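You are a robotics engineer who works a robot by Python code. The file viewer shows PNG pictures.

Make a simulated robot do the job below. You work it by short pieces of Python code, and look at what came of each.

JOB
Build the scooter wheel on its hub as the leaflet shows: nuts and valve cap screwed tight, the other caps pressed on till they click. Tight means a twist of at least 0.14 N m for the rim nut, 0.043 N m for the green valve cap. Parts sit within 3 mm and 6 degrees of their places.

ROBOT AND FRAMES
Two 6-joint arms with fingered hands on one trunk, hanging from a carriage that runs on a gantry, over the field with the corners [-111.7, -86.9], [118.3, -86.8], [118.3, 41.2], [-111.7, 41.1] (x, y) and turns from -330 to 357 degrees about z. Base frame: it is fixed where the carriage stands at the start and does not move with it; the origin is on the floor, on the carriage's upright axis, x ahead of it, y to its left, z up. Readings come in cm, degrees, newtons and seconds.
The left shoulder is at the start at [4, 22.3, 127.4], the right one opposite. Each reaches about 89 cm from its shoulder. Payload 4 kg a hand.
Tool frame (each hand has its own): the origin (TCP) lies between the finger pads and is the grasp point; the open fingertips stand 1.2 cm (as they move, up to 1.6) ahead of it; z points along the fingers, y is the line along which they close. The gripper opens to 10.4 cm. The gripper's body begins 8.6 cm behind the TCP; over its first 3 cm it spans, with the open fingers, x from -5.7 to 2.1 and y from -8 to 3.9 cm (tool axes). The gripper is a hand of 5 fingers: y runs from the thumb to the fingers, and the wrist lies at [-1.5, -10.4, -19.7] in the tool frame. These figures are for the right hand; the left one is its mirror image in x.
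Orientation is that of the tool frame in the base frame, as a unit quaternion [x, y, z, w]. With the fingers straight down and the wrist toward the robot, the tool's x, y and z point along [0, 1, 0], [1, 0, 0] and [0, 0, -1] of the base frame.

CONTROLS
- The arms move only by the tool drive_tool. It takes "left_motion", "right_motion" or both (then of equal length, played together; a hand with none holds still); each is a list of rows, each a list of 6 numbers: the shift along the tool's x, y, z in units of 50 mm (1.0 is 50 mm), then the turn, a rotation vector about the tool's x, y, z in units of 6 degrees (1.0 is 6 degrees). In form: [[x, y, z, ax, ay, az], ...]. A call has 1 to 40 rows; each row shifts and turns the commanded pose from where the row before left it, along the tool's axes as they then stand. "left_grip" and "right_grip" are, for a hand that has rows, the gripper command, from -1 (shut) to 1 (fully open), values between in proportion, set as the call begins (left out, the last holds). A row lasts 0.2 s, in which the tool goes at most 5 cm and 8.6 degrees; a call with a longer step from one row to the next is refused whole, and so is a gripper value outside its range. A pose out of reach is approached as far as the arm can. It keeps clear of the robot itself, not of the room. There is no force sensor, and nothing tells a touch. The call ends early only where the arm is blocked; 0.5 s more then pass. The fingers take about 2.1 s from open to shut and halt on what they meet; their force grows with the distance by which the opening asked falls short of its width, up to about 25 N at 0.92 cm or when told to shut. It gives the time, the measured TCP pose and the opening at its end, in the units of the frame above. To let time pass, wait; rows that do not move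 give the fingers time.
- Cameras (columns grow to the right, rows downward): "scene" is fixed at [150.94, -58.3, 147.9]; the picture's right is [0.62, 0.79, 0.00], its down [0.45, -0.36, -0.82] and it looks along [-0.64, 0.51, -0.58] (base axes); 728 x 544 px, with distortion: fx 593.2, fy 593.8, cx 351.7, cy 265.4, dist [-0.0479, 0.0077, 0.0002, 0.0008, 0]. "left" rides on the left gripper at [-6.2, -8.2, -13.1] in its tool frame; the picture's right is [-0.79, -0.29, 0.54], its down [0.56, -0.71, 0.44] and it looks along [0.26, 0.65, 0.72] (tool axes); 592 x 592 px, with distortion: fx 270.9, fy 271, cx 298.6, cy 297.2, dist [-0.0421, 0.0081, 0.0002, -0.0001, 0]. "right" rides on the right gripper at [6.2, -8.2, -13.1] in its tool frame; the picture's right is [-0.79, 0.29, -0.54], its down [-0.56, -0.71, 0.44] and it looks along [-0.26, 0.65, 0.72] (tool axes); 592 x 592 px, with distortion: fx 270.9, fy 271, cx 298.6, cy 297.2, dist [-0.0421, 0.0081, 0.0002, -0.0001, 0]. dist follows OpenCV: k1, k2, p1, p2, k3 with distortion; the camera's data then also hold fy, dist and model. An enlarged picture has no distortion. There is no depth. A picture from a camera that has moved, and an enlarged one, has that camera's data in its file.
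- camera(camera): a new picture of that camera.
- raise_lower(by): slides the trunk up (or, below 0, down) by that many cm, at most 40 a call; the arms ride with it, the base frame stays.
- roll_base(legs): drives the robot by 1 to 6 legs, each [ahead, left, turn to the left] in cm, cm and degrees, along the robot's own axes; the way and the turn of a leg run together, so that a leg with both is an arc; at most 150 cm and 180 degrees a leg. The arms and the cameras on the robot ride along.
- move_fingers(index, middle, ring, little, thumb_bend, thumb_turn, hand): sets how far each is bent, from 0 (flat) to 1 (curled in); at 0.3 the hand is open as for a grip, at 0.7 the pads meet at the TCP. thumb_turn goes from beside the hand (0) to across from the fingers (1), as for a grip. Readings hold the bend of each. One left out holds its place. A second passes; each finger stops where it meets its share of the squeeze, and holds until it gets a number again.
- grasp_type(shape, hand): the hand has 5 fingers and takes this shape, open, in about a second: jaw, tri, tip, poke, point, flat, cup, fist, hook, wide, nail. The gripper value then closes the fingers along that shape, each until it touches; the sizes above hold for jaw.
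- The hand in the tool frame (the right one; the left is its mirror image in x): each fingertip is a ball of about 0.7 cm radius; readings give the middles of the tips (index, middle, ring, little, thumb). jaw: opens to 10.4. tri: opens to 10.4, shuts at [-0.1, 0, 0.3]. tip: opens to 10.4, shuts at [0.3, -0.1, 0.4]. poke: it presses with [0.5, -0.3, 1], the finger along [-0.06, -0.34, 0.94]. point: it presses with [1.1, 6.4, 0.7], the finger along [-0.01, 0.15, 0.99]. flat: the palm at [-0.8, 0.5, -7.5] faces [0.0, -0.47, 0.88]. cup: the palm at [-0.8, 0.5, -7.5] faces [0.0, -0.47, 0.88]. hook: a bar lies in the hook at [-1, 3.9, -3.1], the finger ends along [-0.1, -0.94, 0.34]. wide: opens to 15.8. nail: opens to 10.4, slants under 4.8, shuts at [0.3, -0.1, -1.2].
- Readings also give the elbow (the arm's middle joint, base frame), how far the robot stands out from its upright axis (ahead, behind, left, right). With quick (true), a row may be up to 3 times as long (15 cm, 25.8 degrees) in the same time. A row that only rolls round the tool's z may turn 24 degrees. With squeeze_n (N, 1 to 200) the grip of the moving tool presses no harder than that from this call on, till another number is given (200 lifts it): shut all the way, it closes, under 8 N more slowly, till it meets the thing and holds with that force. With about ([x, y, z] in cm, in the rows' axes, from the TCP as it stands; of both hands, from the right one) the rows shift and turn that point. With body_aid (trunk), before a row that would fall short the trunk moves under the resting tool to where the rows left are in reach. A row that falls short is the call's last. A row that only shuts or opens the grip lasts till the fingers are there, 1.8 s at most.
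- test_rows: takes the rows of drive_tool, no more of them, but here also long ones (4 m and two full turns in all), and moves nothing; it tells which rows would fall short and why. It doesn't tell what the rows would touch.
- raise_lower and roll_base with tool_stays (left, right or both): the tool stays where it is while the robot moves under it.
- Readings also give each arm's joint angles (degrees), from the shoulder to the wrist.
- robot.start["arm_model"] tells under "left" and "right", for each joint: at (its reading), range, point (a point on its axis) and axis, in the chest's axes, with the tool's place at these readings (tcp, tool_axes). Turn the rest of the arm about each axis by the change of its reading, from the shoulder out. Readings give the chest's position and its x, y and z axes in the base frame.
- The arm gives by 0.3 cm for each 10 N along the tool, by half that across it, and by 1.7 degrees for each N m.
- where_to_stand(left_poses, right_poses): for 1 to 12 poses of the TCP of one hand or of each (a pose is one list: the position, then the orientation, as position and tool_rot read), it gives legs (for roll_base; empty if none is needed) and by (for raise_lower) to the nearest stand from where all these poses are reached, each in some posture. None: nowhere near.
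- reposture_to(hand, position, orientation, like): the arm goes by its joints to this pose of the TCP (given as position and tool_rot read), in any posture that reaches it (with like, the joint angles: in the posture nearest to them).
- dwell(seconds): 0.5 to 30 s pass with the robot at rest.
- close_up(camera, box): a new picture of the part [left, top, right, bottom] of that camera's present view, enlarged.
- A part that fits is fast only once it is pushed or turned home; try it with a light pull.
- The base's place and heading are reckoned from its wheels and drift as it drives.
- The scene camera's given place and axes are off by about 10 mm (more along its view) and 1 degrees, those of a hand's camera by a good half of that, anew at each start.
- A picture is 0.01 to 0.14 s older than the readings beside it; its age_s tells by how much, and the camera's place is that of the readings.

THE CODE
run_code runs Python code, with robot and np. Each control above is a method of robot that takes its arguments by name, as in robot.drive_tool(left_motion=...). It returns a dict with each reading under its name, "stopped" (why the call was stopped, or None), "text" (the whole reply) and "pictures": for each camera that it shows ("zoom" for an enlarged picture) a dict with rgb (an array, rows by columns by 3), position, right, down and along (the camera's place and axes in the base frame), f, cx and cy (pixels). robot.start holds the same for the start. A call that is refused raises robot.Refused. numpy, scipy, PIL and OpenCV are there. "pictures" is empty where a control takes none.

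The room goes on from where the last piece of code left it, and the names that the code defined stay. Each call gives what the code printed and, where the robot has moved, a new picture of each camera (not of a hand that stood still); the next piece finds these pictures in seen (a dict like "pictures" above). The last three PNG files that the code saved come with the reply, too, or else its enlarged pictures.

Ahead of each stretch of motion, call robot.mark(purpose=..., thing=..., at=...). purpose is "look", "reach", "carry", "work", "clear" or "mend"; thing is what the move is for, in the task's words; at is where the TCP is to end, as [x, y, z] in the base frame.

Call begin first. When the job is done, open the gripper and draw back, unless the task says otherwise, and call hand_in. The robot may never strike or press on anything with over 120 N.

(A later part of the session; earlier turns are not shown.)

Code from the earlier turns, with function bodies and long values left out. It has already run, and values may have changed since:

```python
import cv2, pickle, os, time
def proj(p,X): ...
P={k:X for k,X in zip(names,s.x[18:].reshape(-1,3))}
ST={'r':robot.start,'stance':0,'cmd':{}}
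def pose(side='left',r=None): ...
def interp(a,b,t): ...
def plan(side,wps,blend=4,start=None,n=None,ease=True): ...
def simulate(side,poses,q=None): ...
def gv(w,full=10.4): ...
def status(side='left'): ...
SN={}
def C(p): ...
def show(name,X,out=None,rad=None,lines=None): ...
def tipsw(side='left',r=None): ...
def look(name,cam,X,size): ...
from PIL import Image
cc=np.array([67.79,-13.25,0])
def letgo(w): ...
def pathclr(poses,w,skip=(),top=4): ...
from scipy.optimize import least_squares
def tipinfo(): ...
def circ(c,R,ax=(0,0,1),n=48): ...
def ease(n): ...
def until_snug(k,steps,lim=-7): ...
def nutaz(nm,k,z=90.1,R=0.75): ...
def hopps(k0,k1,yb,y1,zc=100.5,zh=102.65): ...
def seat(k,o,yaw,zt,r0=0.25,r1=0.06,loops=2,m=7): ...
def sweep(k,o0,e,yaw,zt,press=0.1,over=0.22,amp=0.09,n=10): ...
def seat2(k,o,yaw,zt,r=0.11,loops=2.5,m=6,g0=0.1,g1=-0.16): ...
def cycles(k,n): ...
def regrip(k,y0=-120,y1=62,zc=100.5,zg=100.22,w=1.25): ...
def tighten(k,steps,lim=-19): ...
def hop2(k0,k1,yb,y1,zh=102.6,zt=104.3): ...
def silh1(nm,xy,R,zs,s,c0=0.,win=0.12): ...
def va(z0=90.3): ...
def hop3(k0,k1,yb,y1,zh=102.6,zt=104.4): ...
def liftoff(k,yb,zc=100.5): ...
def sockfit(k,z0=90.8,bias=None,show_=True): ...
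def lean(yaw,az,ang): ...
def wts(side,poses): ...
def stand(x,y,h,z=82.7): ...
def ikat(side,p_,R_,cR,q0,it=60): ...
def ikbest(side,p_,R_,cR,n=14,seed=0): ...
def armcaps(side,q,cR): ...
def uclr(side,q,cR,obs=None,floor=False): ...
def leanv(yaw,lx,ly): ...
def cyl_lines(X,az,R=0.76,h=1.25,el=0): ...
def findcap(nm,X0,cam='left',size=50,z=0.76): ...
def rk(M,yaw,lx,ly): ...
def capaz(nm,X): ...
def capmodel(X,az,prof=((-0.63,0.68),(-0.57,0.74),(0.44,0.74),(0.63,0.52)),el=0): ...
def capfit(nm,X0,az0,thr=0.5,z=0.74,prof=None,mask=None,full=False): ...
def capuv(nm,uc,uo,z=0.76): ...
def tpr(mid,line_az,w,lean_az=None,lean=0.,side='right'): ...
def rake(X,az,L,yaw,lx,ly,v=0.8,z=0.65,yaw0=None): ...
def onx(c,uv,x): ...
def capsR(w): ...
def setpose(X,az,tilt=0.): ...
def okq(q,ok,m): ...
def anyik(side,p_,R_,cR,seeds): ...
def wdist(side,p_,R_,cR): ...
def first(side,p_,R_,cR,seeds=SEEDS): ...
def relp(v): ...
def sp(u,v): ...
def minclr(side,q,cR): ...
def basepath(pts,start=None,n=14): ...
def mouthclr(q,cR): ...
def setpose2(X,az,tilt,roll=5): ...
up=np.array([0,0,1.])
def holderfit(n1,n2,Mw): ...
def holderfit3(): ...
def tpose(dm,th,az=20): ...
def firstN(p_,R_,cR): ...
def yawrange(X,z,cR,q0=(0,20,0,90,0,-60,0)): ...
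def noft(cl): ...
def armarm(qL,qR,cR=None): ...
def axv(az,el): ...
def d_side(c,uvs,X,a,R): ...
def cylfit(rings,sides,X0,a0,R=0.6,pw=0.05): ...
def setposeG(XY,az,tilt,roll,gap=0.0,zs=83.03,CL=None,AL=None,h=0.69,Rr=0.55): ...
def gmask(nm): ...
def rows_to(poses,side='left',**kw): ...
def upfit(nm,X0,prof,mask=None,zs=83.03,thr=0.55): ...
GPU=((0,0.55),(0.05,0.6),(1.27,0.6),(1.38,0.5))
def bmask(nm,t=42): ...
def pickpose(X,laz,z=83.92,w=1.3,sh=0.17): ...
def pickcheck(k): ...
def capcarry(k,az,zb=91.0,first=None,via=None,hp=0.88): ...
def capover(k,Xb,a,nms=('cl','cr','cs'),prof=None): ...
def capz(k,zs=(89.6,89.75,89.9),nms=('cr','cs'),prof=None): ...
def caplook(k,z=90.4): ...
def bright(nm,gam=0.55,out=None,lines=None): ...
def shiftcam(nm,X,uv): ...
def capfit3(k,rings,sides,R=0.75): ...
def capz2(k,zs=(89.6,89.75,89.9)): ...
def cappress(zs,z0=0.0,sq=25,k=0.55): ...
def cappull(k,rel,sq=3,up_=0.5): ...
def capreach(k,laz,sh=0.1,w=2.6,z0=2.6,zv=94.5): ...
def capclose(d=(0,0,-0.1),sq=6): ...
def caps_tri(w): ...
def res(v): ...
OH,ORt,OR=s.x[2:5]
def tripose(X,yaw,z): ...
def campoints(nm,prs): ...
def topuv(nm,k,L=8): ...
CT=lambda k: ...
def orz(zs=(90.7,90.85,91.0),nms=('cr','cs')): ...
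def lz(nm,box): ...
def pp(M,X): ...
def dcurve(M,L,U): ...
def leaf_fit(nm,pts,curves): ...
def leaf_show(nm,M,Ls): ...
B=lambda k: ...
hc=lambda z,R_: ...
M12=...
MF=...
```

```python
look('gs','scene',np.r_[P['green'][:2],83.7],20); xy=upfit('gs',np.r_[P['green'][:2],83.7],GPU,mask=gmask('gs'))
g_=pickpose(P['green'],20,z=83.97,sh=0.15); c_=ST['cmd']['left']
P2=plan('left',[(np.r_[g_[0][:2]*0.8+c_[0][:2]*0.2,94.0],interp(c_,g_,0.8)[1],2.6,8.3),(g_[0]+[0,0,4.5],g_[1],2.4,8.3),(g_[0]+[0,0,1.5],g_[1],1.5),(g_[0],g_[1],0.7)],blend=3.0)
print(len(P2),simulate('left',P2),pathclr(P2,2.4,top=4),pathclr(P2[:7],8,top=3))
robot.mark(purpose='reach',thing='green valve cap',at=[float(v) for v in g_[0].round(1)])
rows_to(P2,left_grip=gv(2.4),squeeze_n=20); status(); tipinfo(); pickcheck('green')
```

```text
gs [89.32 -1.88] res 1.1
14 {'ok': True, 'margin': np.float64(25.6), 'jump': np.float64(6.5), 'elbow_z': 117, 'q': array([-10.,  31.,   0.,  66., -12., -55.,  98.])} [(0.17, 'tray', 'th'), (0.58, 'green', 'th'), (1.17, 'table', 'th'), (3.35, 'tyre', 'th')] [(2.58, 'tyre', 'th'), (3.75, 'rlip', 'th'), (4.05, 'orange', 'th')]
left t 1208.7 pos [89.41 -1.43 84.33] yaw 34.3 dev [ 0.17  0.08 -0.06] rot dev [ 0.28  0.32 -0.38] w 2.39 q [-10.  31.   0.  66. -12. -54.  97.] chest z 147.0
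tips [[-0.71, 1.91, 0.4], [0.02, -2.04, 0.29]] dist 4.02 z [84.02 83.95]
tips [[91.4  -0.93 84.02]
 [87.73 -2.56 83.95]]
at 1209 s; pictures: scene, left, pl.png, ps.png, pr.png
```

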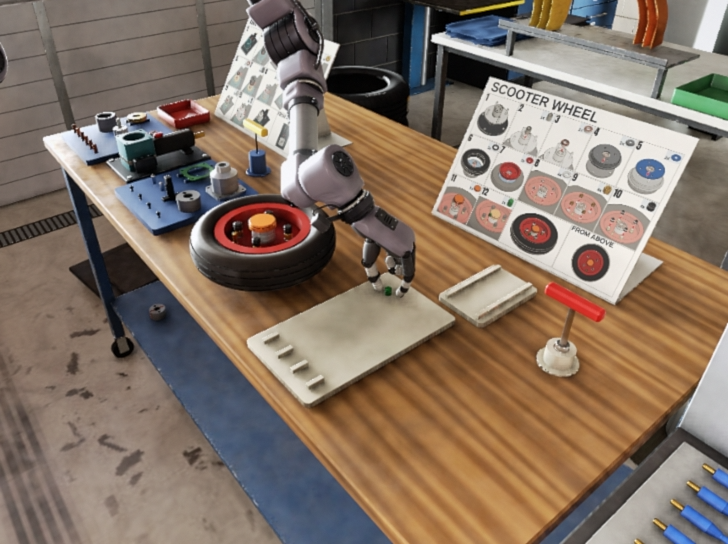

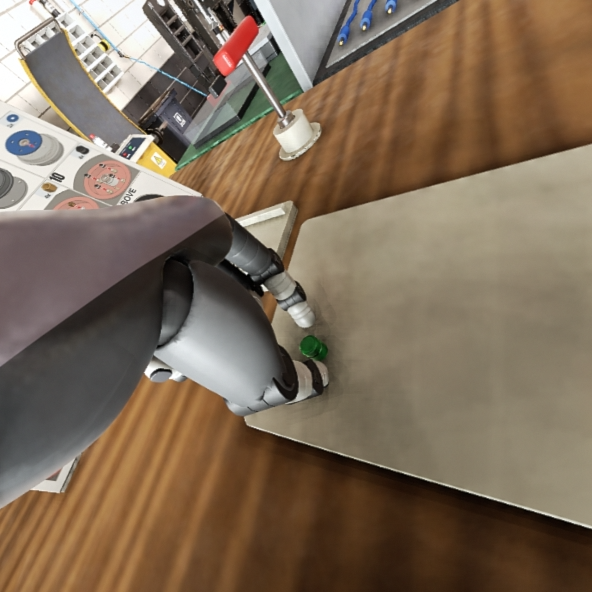

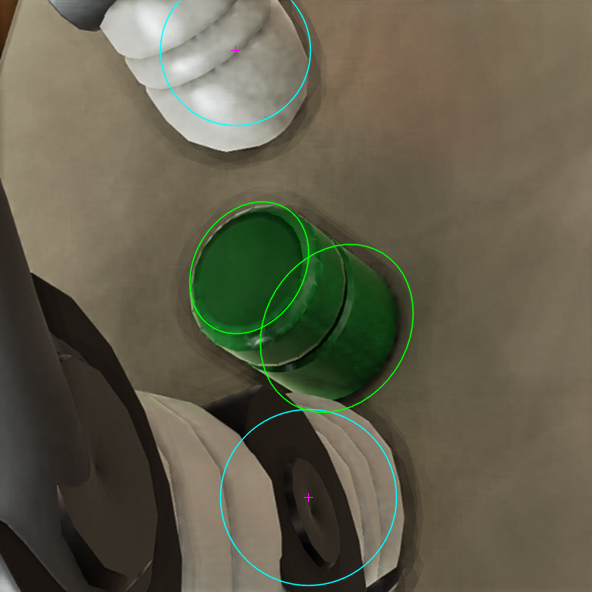

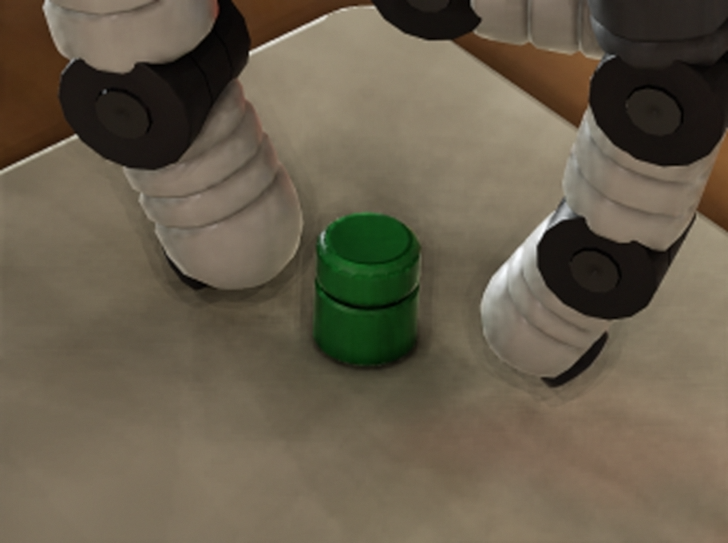

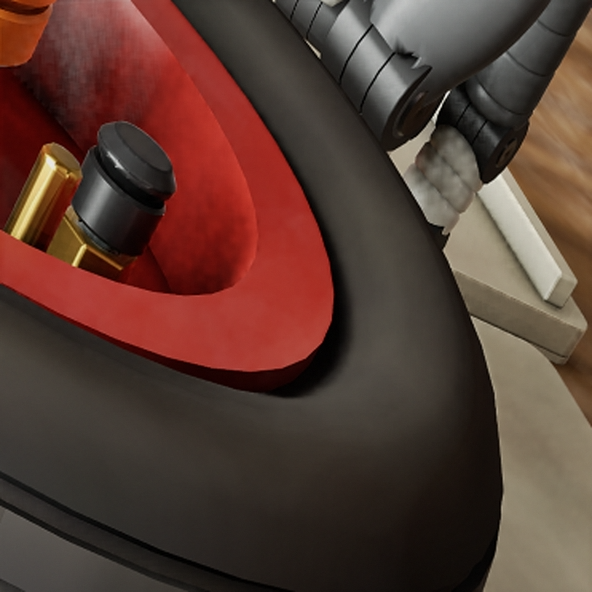

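```python
print(capclose(d=(-0.05,-0.02,-0.04),sq=6)); pickcheck('green')
```

```text
left t 1210.8 pos [89.21 -1.49 84.43] yaw 34.3 dev [0.02 0.04 0.08] rot dev [ 0.28  0.32 -0.38] w 1.02 q [-10.  31.   0.  66. -12. -55.  97.] chest z 147.0
tips [[-0.61, 0.99, 0.34], [0.0, -1.28, 0.22]] dist 2.35 z [84.14 84.15]
2.3535929979501553
tips [[90.38 -1.43 84.14]
 [88.16 -2.21 84.15]]
at 1211 s; pictures: scene, left, pl.png, ps.png, pr.png
```

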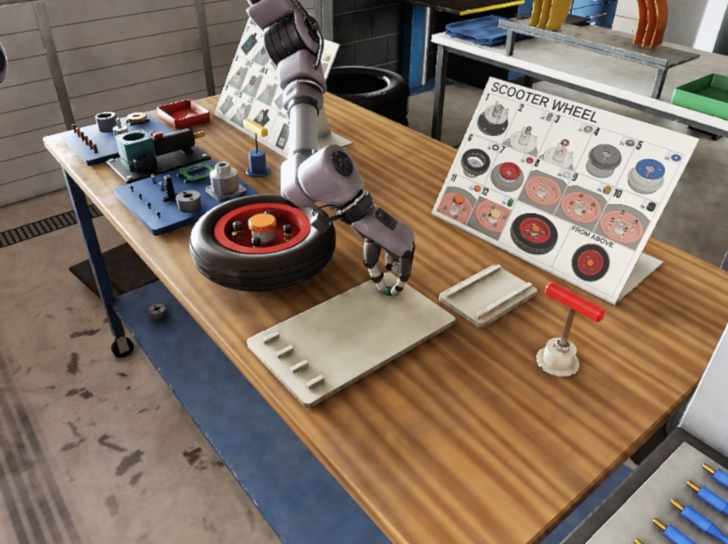

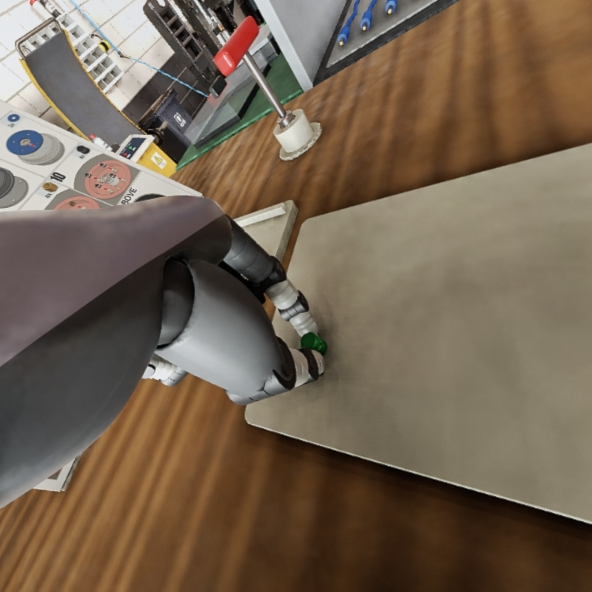

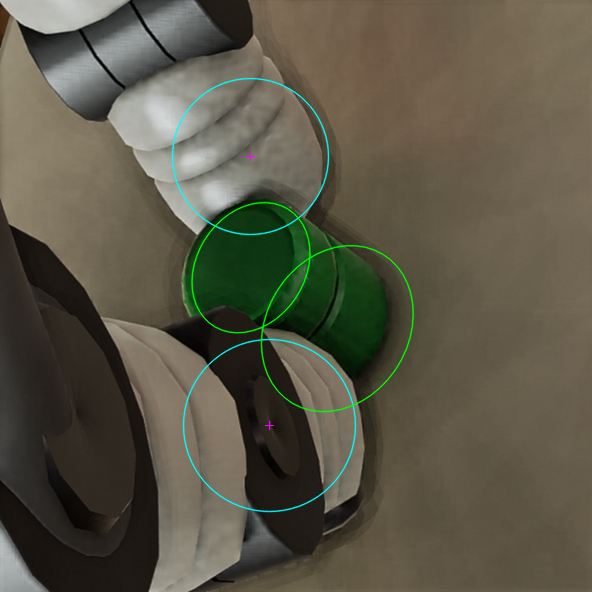

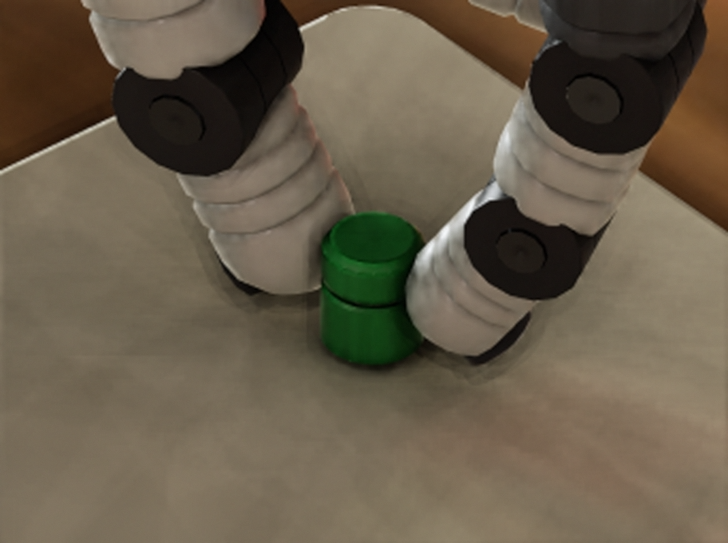

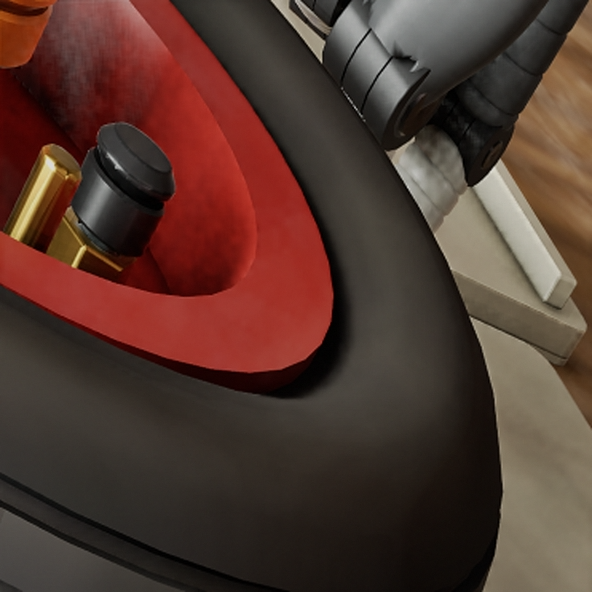

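```python
Pc=capcarry('valve',20,zb=91.85,hp=1.1)
print([np.round(p[0],1).tolist() for p in Pc])
robot.mark(purpose='carry',thing='green valve cap',at=[float(v) for v in Pc[-1][0].round(1)])
rows_to(Pc); status(); tipinfo()
def vlook(z=91.9):
    X=np.r_[P['valve'][:2],z]; look('cl','left',X,70); look('cr','right',X,26); look('cs','scene',X,24)
vlook()
```

```text
18 {'ok': True, 'margin': np.float64(18.2), 'jump': np.float64(7.0), 'elbow_z': 114, 'q': array([-19.,  -5.,   0., 105., -44., -82.,  88.])} [(0.96, 'valve', 'th'), (1.46, 'rlip', 'th'), (1.86, 'capd', 'idx'), (2.15, 'orange', 'idx')]
[[89.2, -1.5, 84.9], [89.2, -1.5, 86.1], [88.6, -2.0, 87.8], [87.5, -2.9, 89.8], [86.4, -3.8, 91.8], [85.1, -4.8, 93.7], [83.3, -6.2, 94.5], [81.4, -7.7, 94.6], [79.5, -9.2, 94.7], [77.6, -10.8, 94.8], [75.6, -12.3, 94.9], [73.7, -13.8, 95.0], [71.8, -15.3, 95.1], [69.9, -16.9, 95.1], [68.0, -18.3, 95.1], [67.7, -18.6, 94.2], [67.7, -18.6, 93.6], [67.7, -18.6, 93.2]]
left t 1214.9 pos [ 67.78 -18.62  93.17] yaw 34.8 dev [ 0.06 -0.06 -0.06] rot dev [0.17 0.11 0.13] w 0.84 q [-19.  -5.   0. 105. -44. -82.  88.] chest z 147.0
tips [[-0.61, 1.07, 0.43], [0.03, -1.11, 0.22]] dist 2.28 z [92.8 92.9]
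at 1215 s; pictures: scene, left, cl.png, cr.png, cs.png
```

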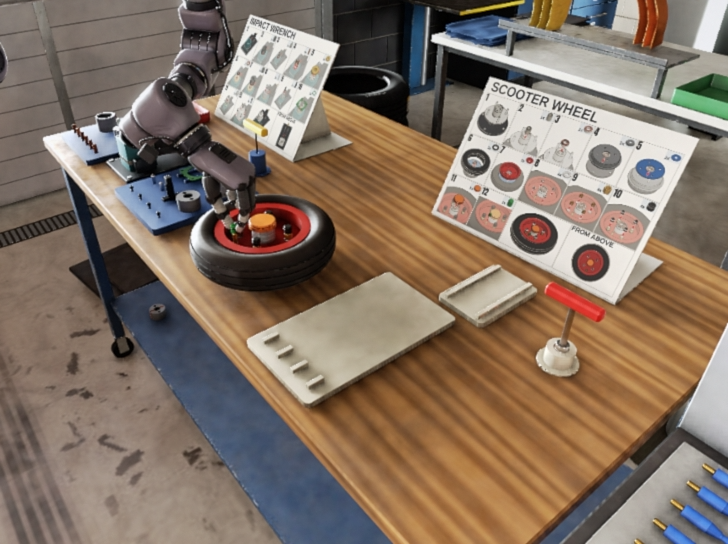

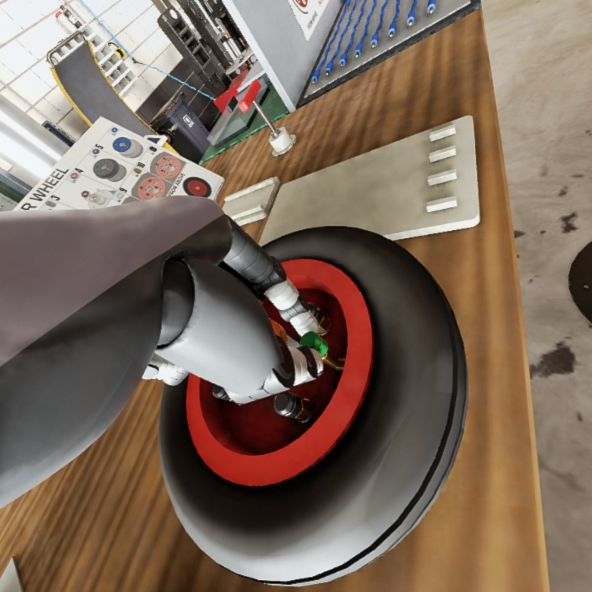

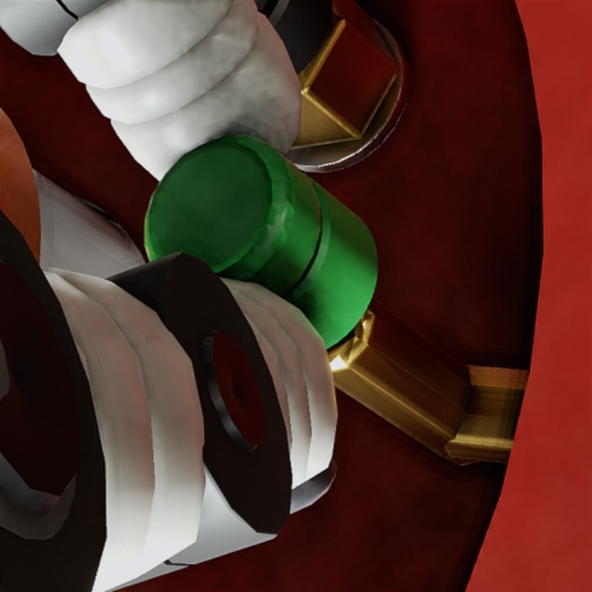

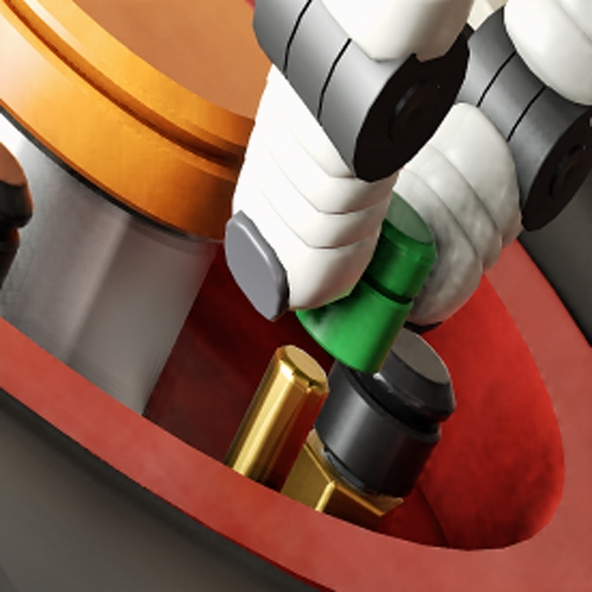

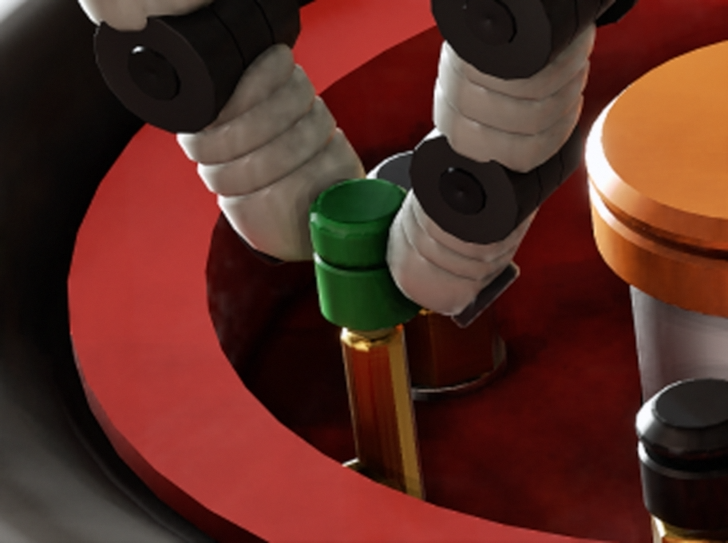

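```python
V=np.array(P['valve'])
shiftcam('cr',V,(303,369))
for nm,U in (('cs',[(342,342),(355,465),(404,342),(423,490)]),('cl',[(333,382),(445,458),(375,312),(465,385)]),('cr',[(272,360),(228,458),(327,392),(283,485)])):
    print(nm,np.round(d_side(C(SN[nm]),U,V,up,0.35),1))
rings=[('cr',GPU[1],[(298,315),(315,340),(345,362),(373,373)]),('cs',GPU[3],[(317,205),(355,179),(360,222),(335,186)]),('cs',GPU[1],[(321,312),(345,326),(375,330),(405,322)]),
       ('cl',GPU[3],[(152,215),(175,165),(225,141),(262,162),(272,205),(250,250)]),('cl',GPU[1],[(377,265),(368,305),(345,338)])]
sides=[('cr',[(386,360),(402,328),(430,270)]),('cs',[(311,235),(318,300)]),('cl',[(300,172),(350,212)])]
Xb,a=cylfit(rings,sides,np.r_[V[:2],91.8],up,R=0.6,pw=0.1); print('offset',(Xb-V).round(2),'tilt',np.degrees(a[:2]).round(1))
def vover(Xb,a,nms=('cl','cr','cs')):
    for nm in nms: show(nm,[],out=nm+'o',lines=[circ(Xb+h*a,R_,a) for h,R_ in GPU[1:]]+[circ(V,0.27,up),circ(V-[0,0,0.1],0.35,up),circ(V-[0,0,1.6],0.35,up)])
vover(Xb,a); print(np.array(tipsw('left'))[[0,4]].mean(0))
```

```text
cr shift [15.4 18.8]
cs [ 2.9  6.3 -3.1 -3.2]
cl [ -0.6   1.3 -11.7 -18.6]
cr [-0.5 -2.6 -0.7  0.3]
cyl [ 67.95 -18.92  91.87] [0.03 0.02 1.  ] [-2.  1. -2. -2.  4. -2. -0. -2.  4.  3.  5.  3. -1.  1.  1. -3. -0.  0. -2. -2. -0.  2.  1.  0.  3.  3. -2. -2. -0. -0.  0. -0.  0.]
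offset [ 0.16 -0.03  0.41] tilt [1.5 1. ]
[ 67.94 -18.86  92.85]
at 1215 s; pictures: clo.png, cro.png, cso.png
```

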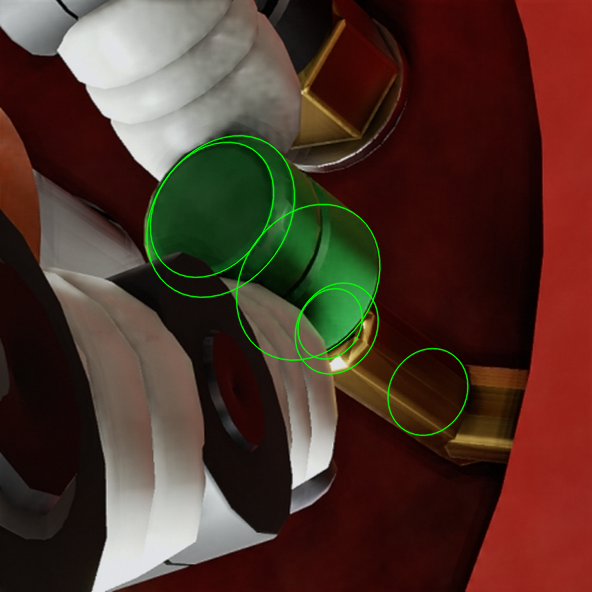

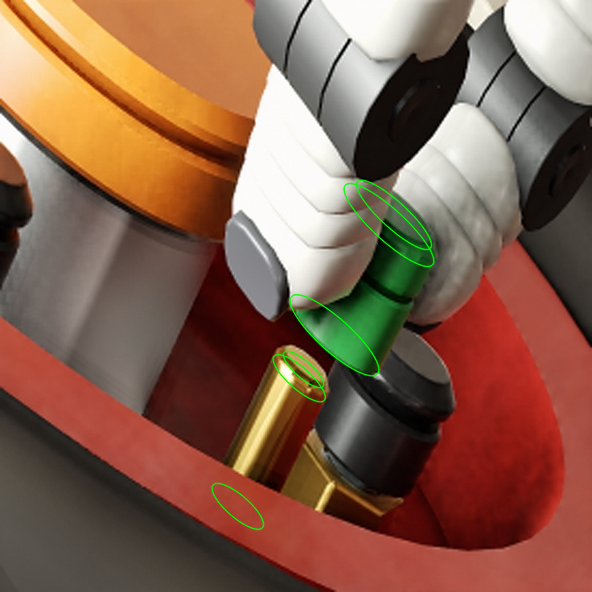

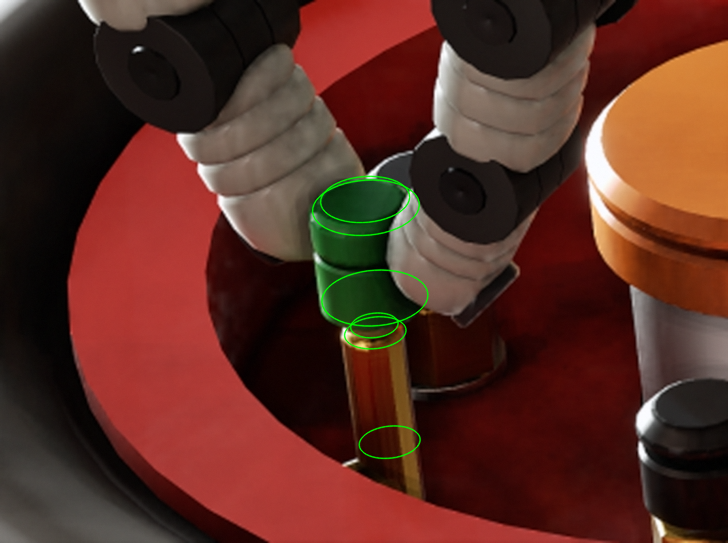

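```python
c_=ST['cmd']['left']; p0=pose('left')[0].copy()
rows_to([(c_[0]+[-0.13,0.04,-0.1],c_[1]),(c_[0]+[-0.19,0.06,-0.25],c_[1])]); status(); tipinfo(); print('moved',pose('left')[0]-p0)
vlook(); shiftcam('cr',V,(303,369)); vover(Xb+pose('left')[0]-p0,a)
```

```text
left t 1215.7 pos [ 67.57 -18.53  92.94] yaw 34.8 dev [ 0.04 -0.03 -0.04] rot dev [0.17 0.11 0.13] w 0.84 q [-19.  -5.   0. 105. -45. -82.  88.] chest z 147.0
tips [[-0.61, 1.07, 0.43], [0.03, -1.11, 0.22]] dist 2.28 z [92.57 92.67]
moved [-0.21  0.09 -0.23]
cr shift [15.3 30.8]
at 1216 s; pictures: scene, clo.png, cro.png, cso.png
```

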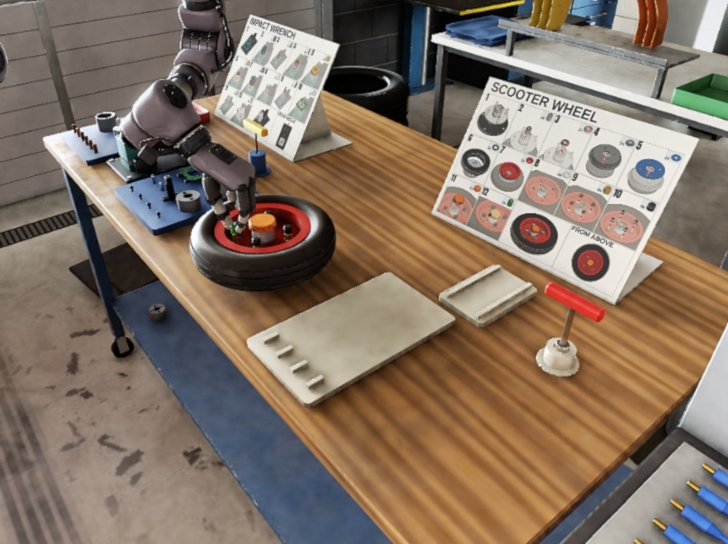

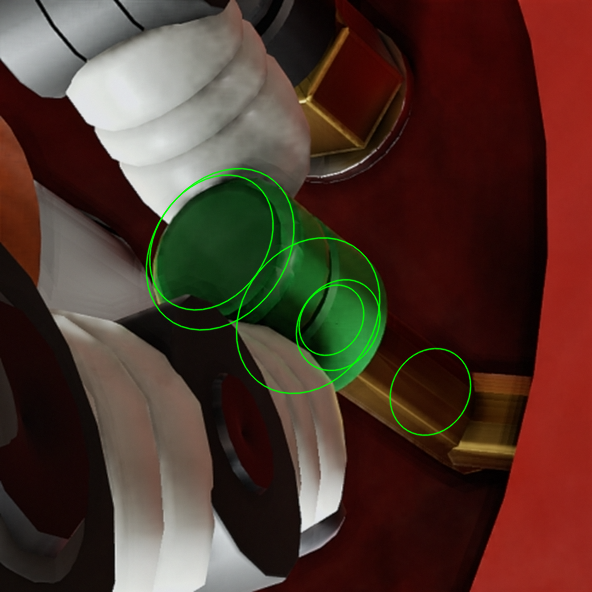

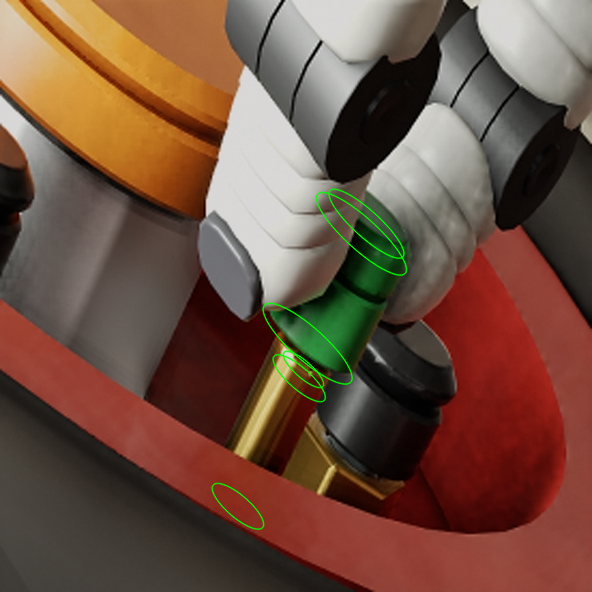

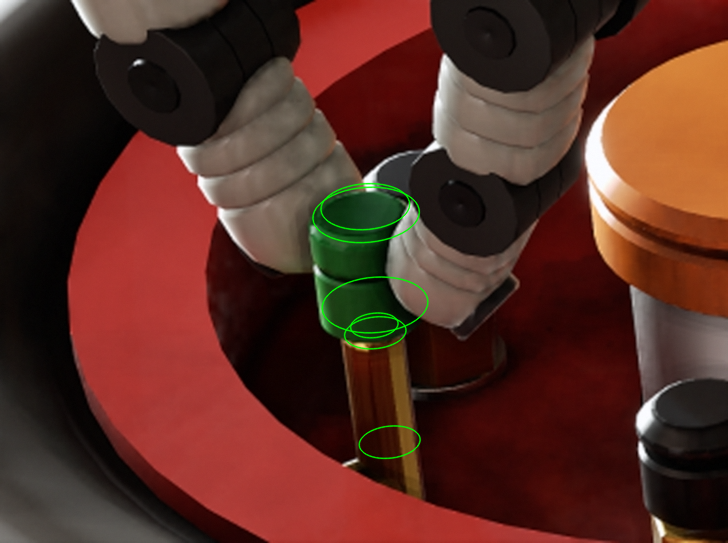

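```python
c_=ST['cmd']['left']; p0=pose('left')[0].copy()
rows_to([(c_[0]+[0,0,-z],c_[1]) for z in (0.2,0.4,0.6,0.72)]); status(); tipinfo(); print('moved',pose('left')[0]-p0)
def vz(zs=(90.62,90.9,91.2),nms=('cs','cr')):
    vlook(91.5)
    for nm in nms:
        im=SN[nm]['rgb'].copy(); c=C(SN[nm])
        for z,col in zip(zs,[(255,255,255),(255,255,0),(255,0,255)]):
            L=proj(c,circ(np.r_[V[:2],z+1.38],0.5,up)); cv2.polylines(im,[np.round(L*16).astype(np.int32)],False,col,1,cv2.LINE_AA,4)
        Image.fromarray(im).save(nm+'o.png')
    Image.fromarray(SN['cl']['rgb']).save('clo.png')
vz()
```

```text
left t 1216.9 pos [ 67.73 -18.43  92.55] yaw 34.9 dev [0.2  0.07 0.29] rot dev [ 0.31 -0.1   0.23] w 0.83 q [-19.  -5.   0. 104. -45. -81.  89.] chest z 147.0
tips [[-0.61, 0.74, 0.28], [0.12, -0.74, 0.16]] dist 1.65 z [92.31 92.35]
moved [ 0.16  0.1  -0.39]
at 1217 s; pictures: scene, left, cso.png, cro.png, clo.png
```

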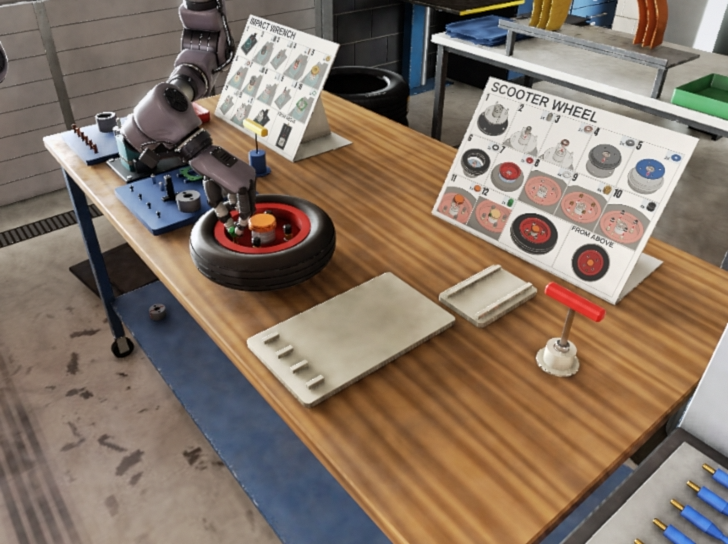

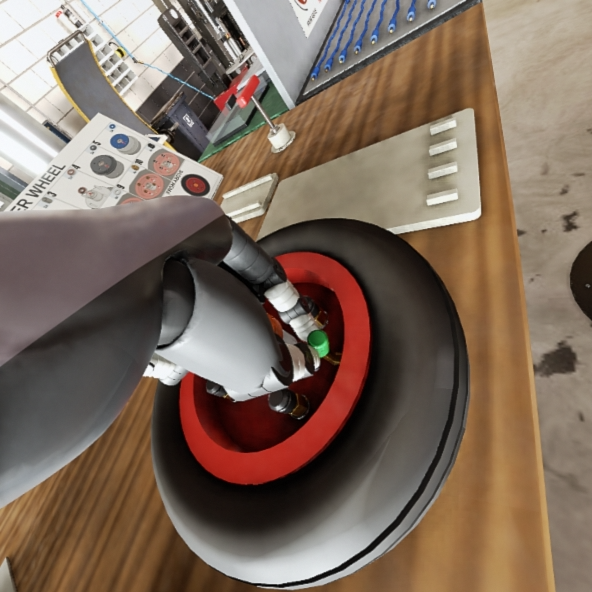

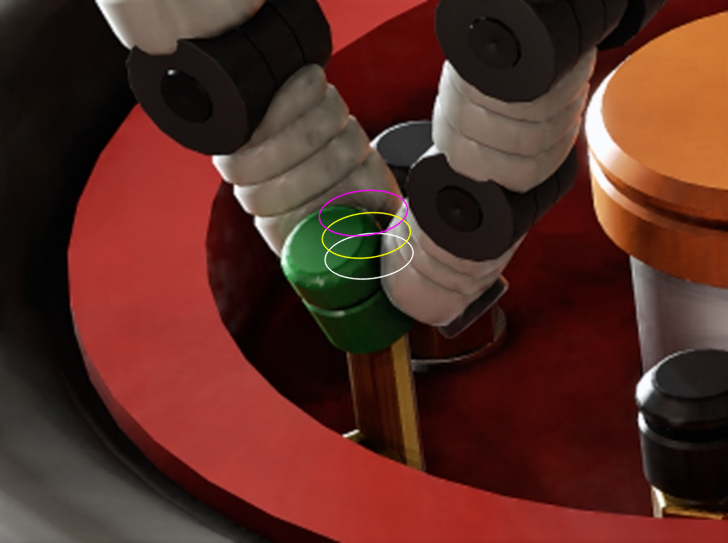

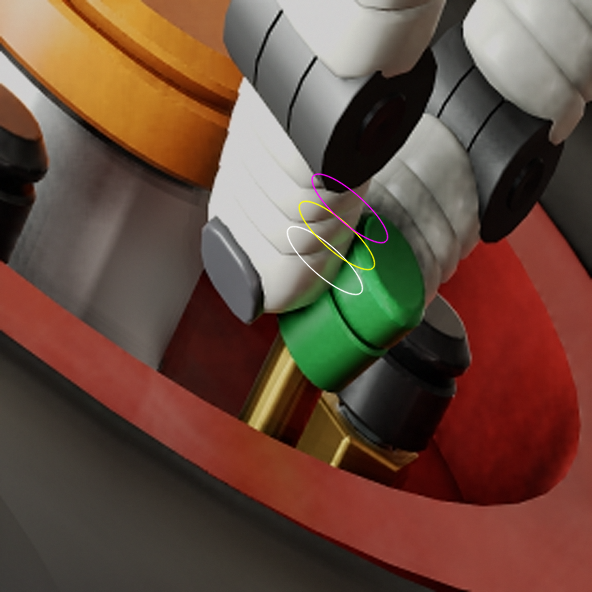

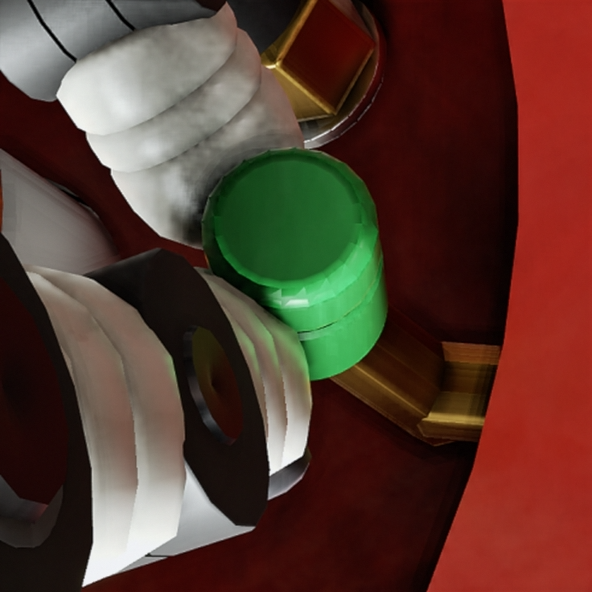

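```python
X=np.r_[V[0],V[1]-0.2,91.8]; look('cl','left',X,52); look('cr','right',X,17); look('cs','scene',X,16)
for nm in ('cl','cr','cs'): bright(nm,0.7)
tw=np.array(tipsw('left')); print(tw.round(2)); status()
print(ST['r']['text'][:1500])
```

```text
[[ 68.7  -18.5   92.31]
 [ 66.64 -17.88  98.13]
 [ 65.45 -16.61  98.82]
 [ 64.23 -15.52  99.4 ]
 [ 67.06 -18.75  92.35]]
left t 1216.9 pos [ 67.73 -18.43  92.55] yaw 34.9 dev [0.2  0.07 0.29] rot dev [ 0.31 -0.1   0.23] w 0.83 q [-19.  -5.   0. 104. -45. -81.  89.] chest z 147.0
clock: 1216.9
left_position: [67.73, -18.43, 92.55]
left_tool_rot: [0.462, 0.886, 0.021, 0.016]
left_grip_width: 0.83
left_shape: tip
left_bend: [0.7, 0.99, 1.0, 1.0, 0.68, 1.0]
left_fingertips: [[-0.61, 0.74, 0.28], [1.03, -0.29, -5.61], [2.74, -0.5, -6.33], [4.33, -0.84, -6.94], [0.12, -0.74, 0.16]]
left_joint angles: [-19.2, -4.7, 0.0, 103.5, -44.6, -80.9, 89.2]
left_elbow: [33.63, -3.24, 113.75]
right_position: [42.01, -63.49, 97.15]
right_tool_rot: [0.423, 0.906, 0.0, -0.001]
right_grip_width: 2.71
right_shape: tip
right_bend: [0.6, 0.93, 0.95, 0.96, 0.59, 1.0]
right_fingertips: [[0.69, 2.04, 0.45], [-1.01, -0.36, -4.63], [-2.64, -0.67, -5.54], [-4.18, -0.98, -6.25], [-0.05, -2.16, 0.26]]
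right_joint angles: [16.9, -5.9, 0.0, 88.9, 32.1, -102.3, -80.2]
right_elbow: [18.05, -44.36, 115.06]
left joints allow a turn about the tool's z of: [210.0, -50.0]
trunk travel left (down, up): [-64.3, 15.7]
robot x, y, heading: [21.48, -19.72, -49.8]
stands out: [53.2, 10.0, 39.9, 28.5]
chest position: [21.44, -19.4, 147.0]
chest axes: [[0.6457, -0.7636, -0.0001], [0.7636, 0.6457, 0.0004], [-0.0002, -0.0003, 1.0]]
at 1217 s; pictures: cl.png, cr.png, cs.png
```

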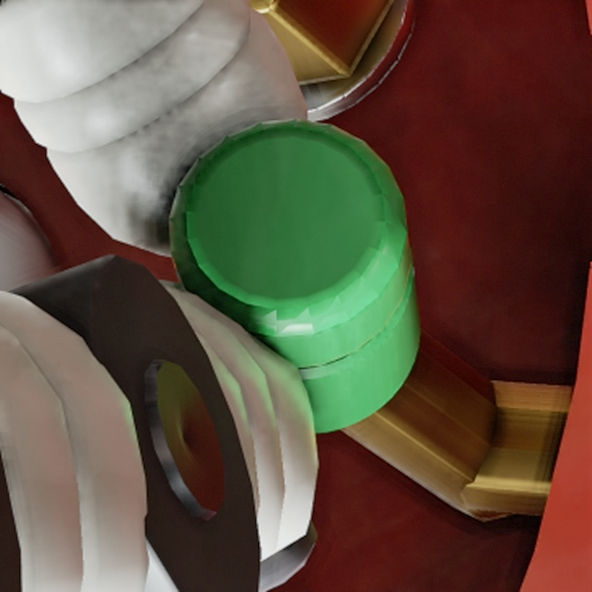

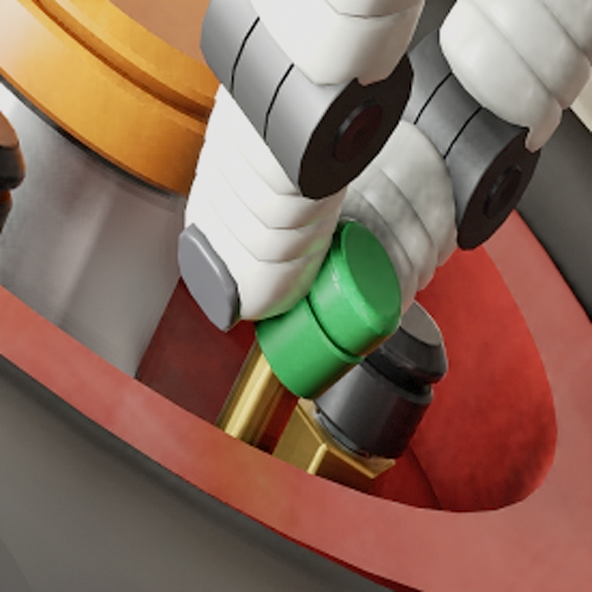

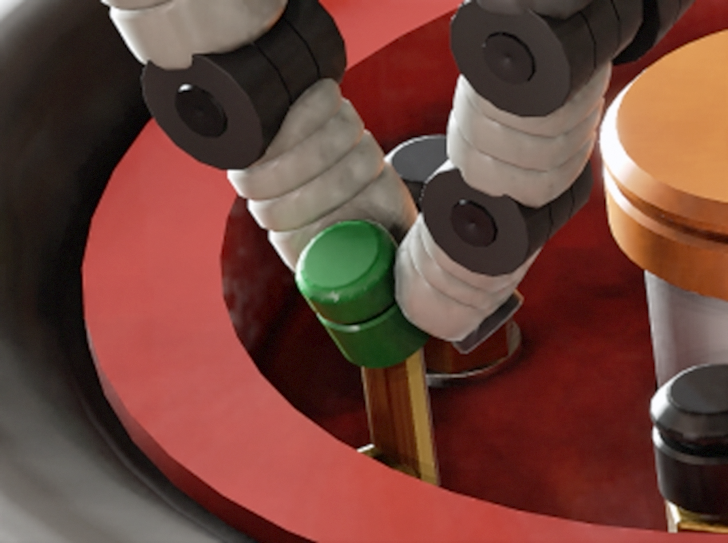

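```python
# calibrate cr with the black cap d's top and the stem's sides
print('cr capd',proj(C(SN['cr']),CT('stud_d')),'stem',proj(C(SN['cr']),V-[0,0,1.0]))
for nm,U in (('cs',[(362,375),(372,445),(423,355),(438,478)]),('cl',[(348,432),(470,515),(422,335),(490,382)]),('cr',[(256,345),(221,425),(298,398),(272,448)])):
    print(nm,np.round(d_side(C(SN[nm]),U,V,up,0.35),1))
for nm in ('cl','cr','cs'): show(nm,[],out=nm+'o',lines=[circ(V,0.27,up),circ(V-[0,0,0.1],0.35,up),circ(V-[0,0,1.2],0.35,up),circ(CT('stud_d'),0.54,up),circ(np.r_[cc[:2],90.81],2.4,up),circ(np.r_[cc[:2],90.74],7,up,120)])
```

```text
cr capd [[385.5  303.45]] stem [[237.37 401.24]]
cs [ 4.   3.4 -2.4 -3.3]
cl [-5.2 -5.9 -0.9  3. ]
cr [-23.  -25.7  19.9  18.6]
at 1217 s; pictures: clo.png, cro.png, cso.png
```

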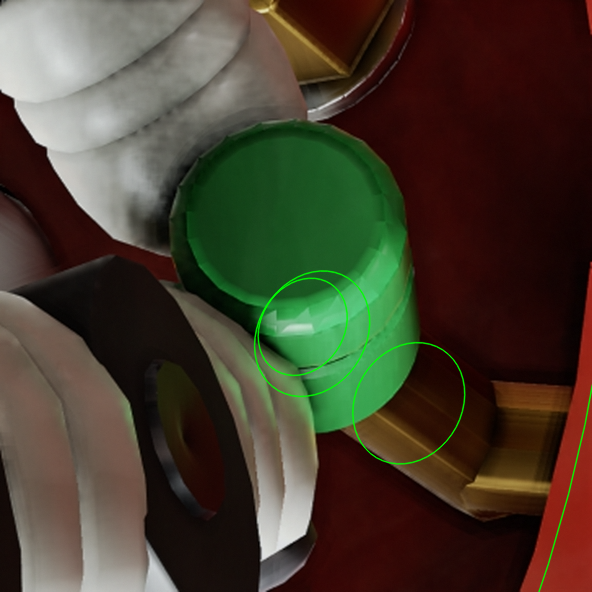

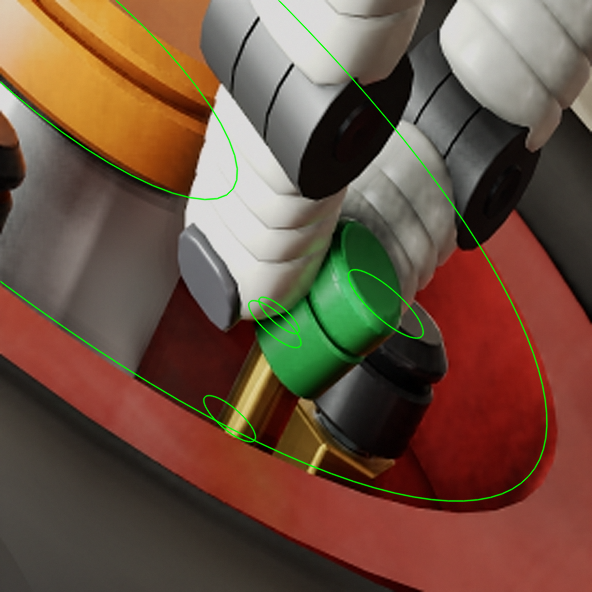

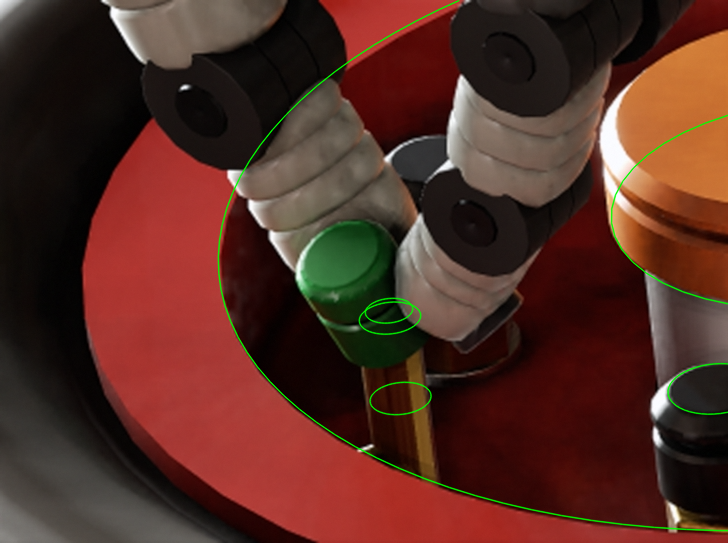

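```python
SN['cr']['cx']+=18; SN['cr']['cy']+=12; SN['cs']['cx']+=3; SN['cl']['cy']+=4; SN['cl']['cx']+=-2
rings=[('cl',GPU[3],[(187,220),(215,158),(290,133),(360,160),(385,220),(355,277),(280,300),(215,278)]),('cl',GPU[0][:1]+(0.58,),[(419,335),(405,385),(365,417),(320,433)]),
       ('cs',GPU[3],[(304,265),(322,235),(355,223),(379,245),(360,278),(325,288)]),('cs',(0.03,0.59),[(350,362),(380,369),(408,358),(427,341)]),
       ('cr',GPU[3],[(345,222),(343,262),(365,303),(390,316),(397,280),(372,236)]),('cr',(0.03,0.59),[(256,325),(265,360),(290,390),(310,398)])]
sides=[('cl',[(412,250),(417,310),(175,270)]),('cs',[(300,292),(335,345)]),('cr',[(335,382),(385,342),(280,315)])]
Xb,a=cylfit(rings,sides,np.r_[V[:2],91.25],np.array([0.2,-0.45,0.87])/np.linalg.norm([0.2,-0.45,0.87]),R=0.6,pw=0.01)
print('offset',(Xb-V).round(2),'tilt',np.degrees(np.arccos(a[2])).round(1),'az',np.degrees(np.arctan2(a[1],a[0])).round(0))
for nm in ('cl','cr','cs'): show(nm,tw[[0,4]],rad=0.68,out=nm+'o',lines=[circ(Xb+h*a,R_,a) for h,R_ in GPU[1:]]+[circ(V,0.27,up),circ(V-[0,0,0.1],0.35,up),circ(V-[0,0,1.2],0.35,up)])
for t in tw[[0,4]]:
    d=t-Xb; print('tip h',(d@a).round(2),'r',np.linalg.norm(d-(d@a)*a).round(2),'to stem top',np.linalg.norm(t-V).round(2))
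```

```text
cyl [ 67.85 -18.83  91.26] [ 0.1  -0.39  0.91] [ -0.   3.  -2.  -1.  -1.  -8. -15.  -8.  -1.   1.  -3.  -1.   8.   3.  -4. -14.  -5.   3.  11.   4.  -2.  -6.   1.   2.   2.  -1.  -4.  -5.   1.
   5.   3.   1.  -0.  -5.   0.  12.  13.  -1.   1. -28.   0.  -0.   0.   0.   0.]
offset [ 0.06  0.06 -0.2 ] tilt 23.9 az -75.0
tip h 0.92 r 1.04 to stem top 1.31
tip h 0.89 r 1.02 to stem top 1.16
at 1217 s; pictures: clo.png, cro.png, cso.png
```

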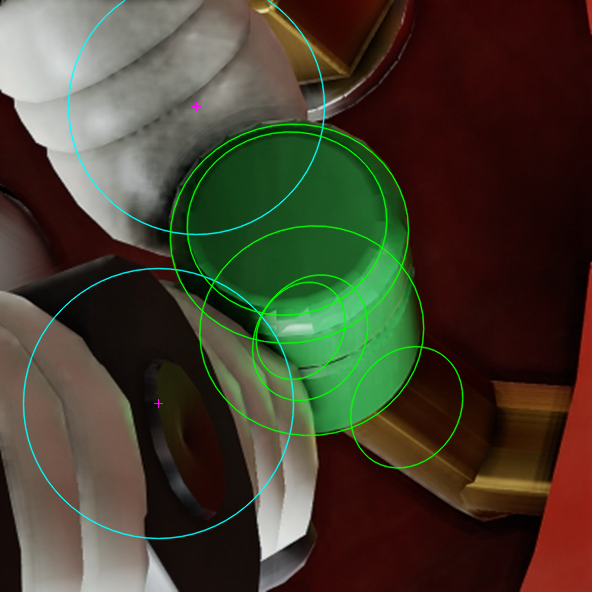

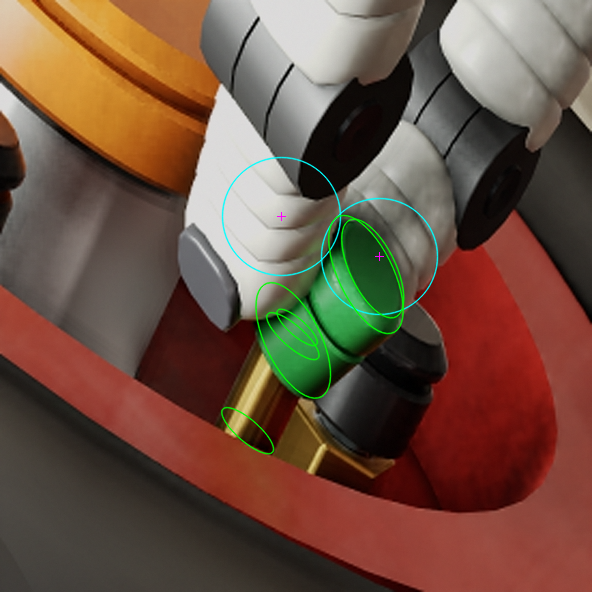

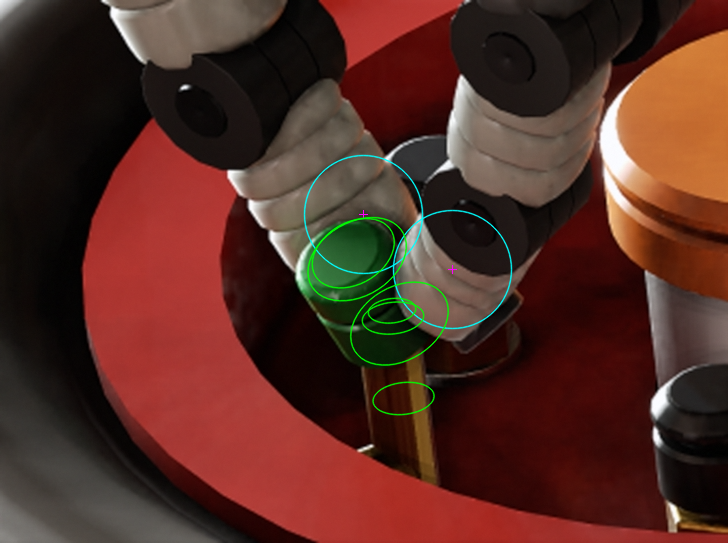

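```python
robot.mark(purpose='mend',thing='green valve cap',at=[67.6,-18.5,92.3])
r=letgo(2.0); status(); tipinfo()
X=np.r_[V[0],V[1]-0.1,91.7]; look('cl','left',X,60); look('cr','right',X,24); look('cs','scene',X,22)
```

```text
left t 1218.4 pos [ 67.59 -18.52  92.27] yaw 34.8 dev [ 0.06 -0.02  0.01] rot dev [0.11 0.01 0.12] w 1.74 q [-19.  -5.   0. 103. -44. -81.  89.] chest z 147.0
tips [[-0.74, 1.64, 0.39], [-0.07, -1.78, 0.31]] dist 3.49 z [91.97 91.87]
at 1218 s; pictures: scene, left, cl.png, cr.png, cs.png
```

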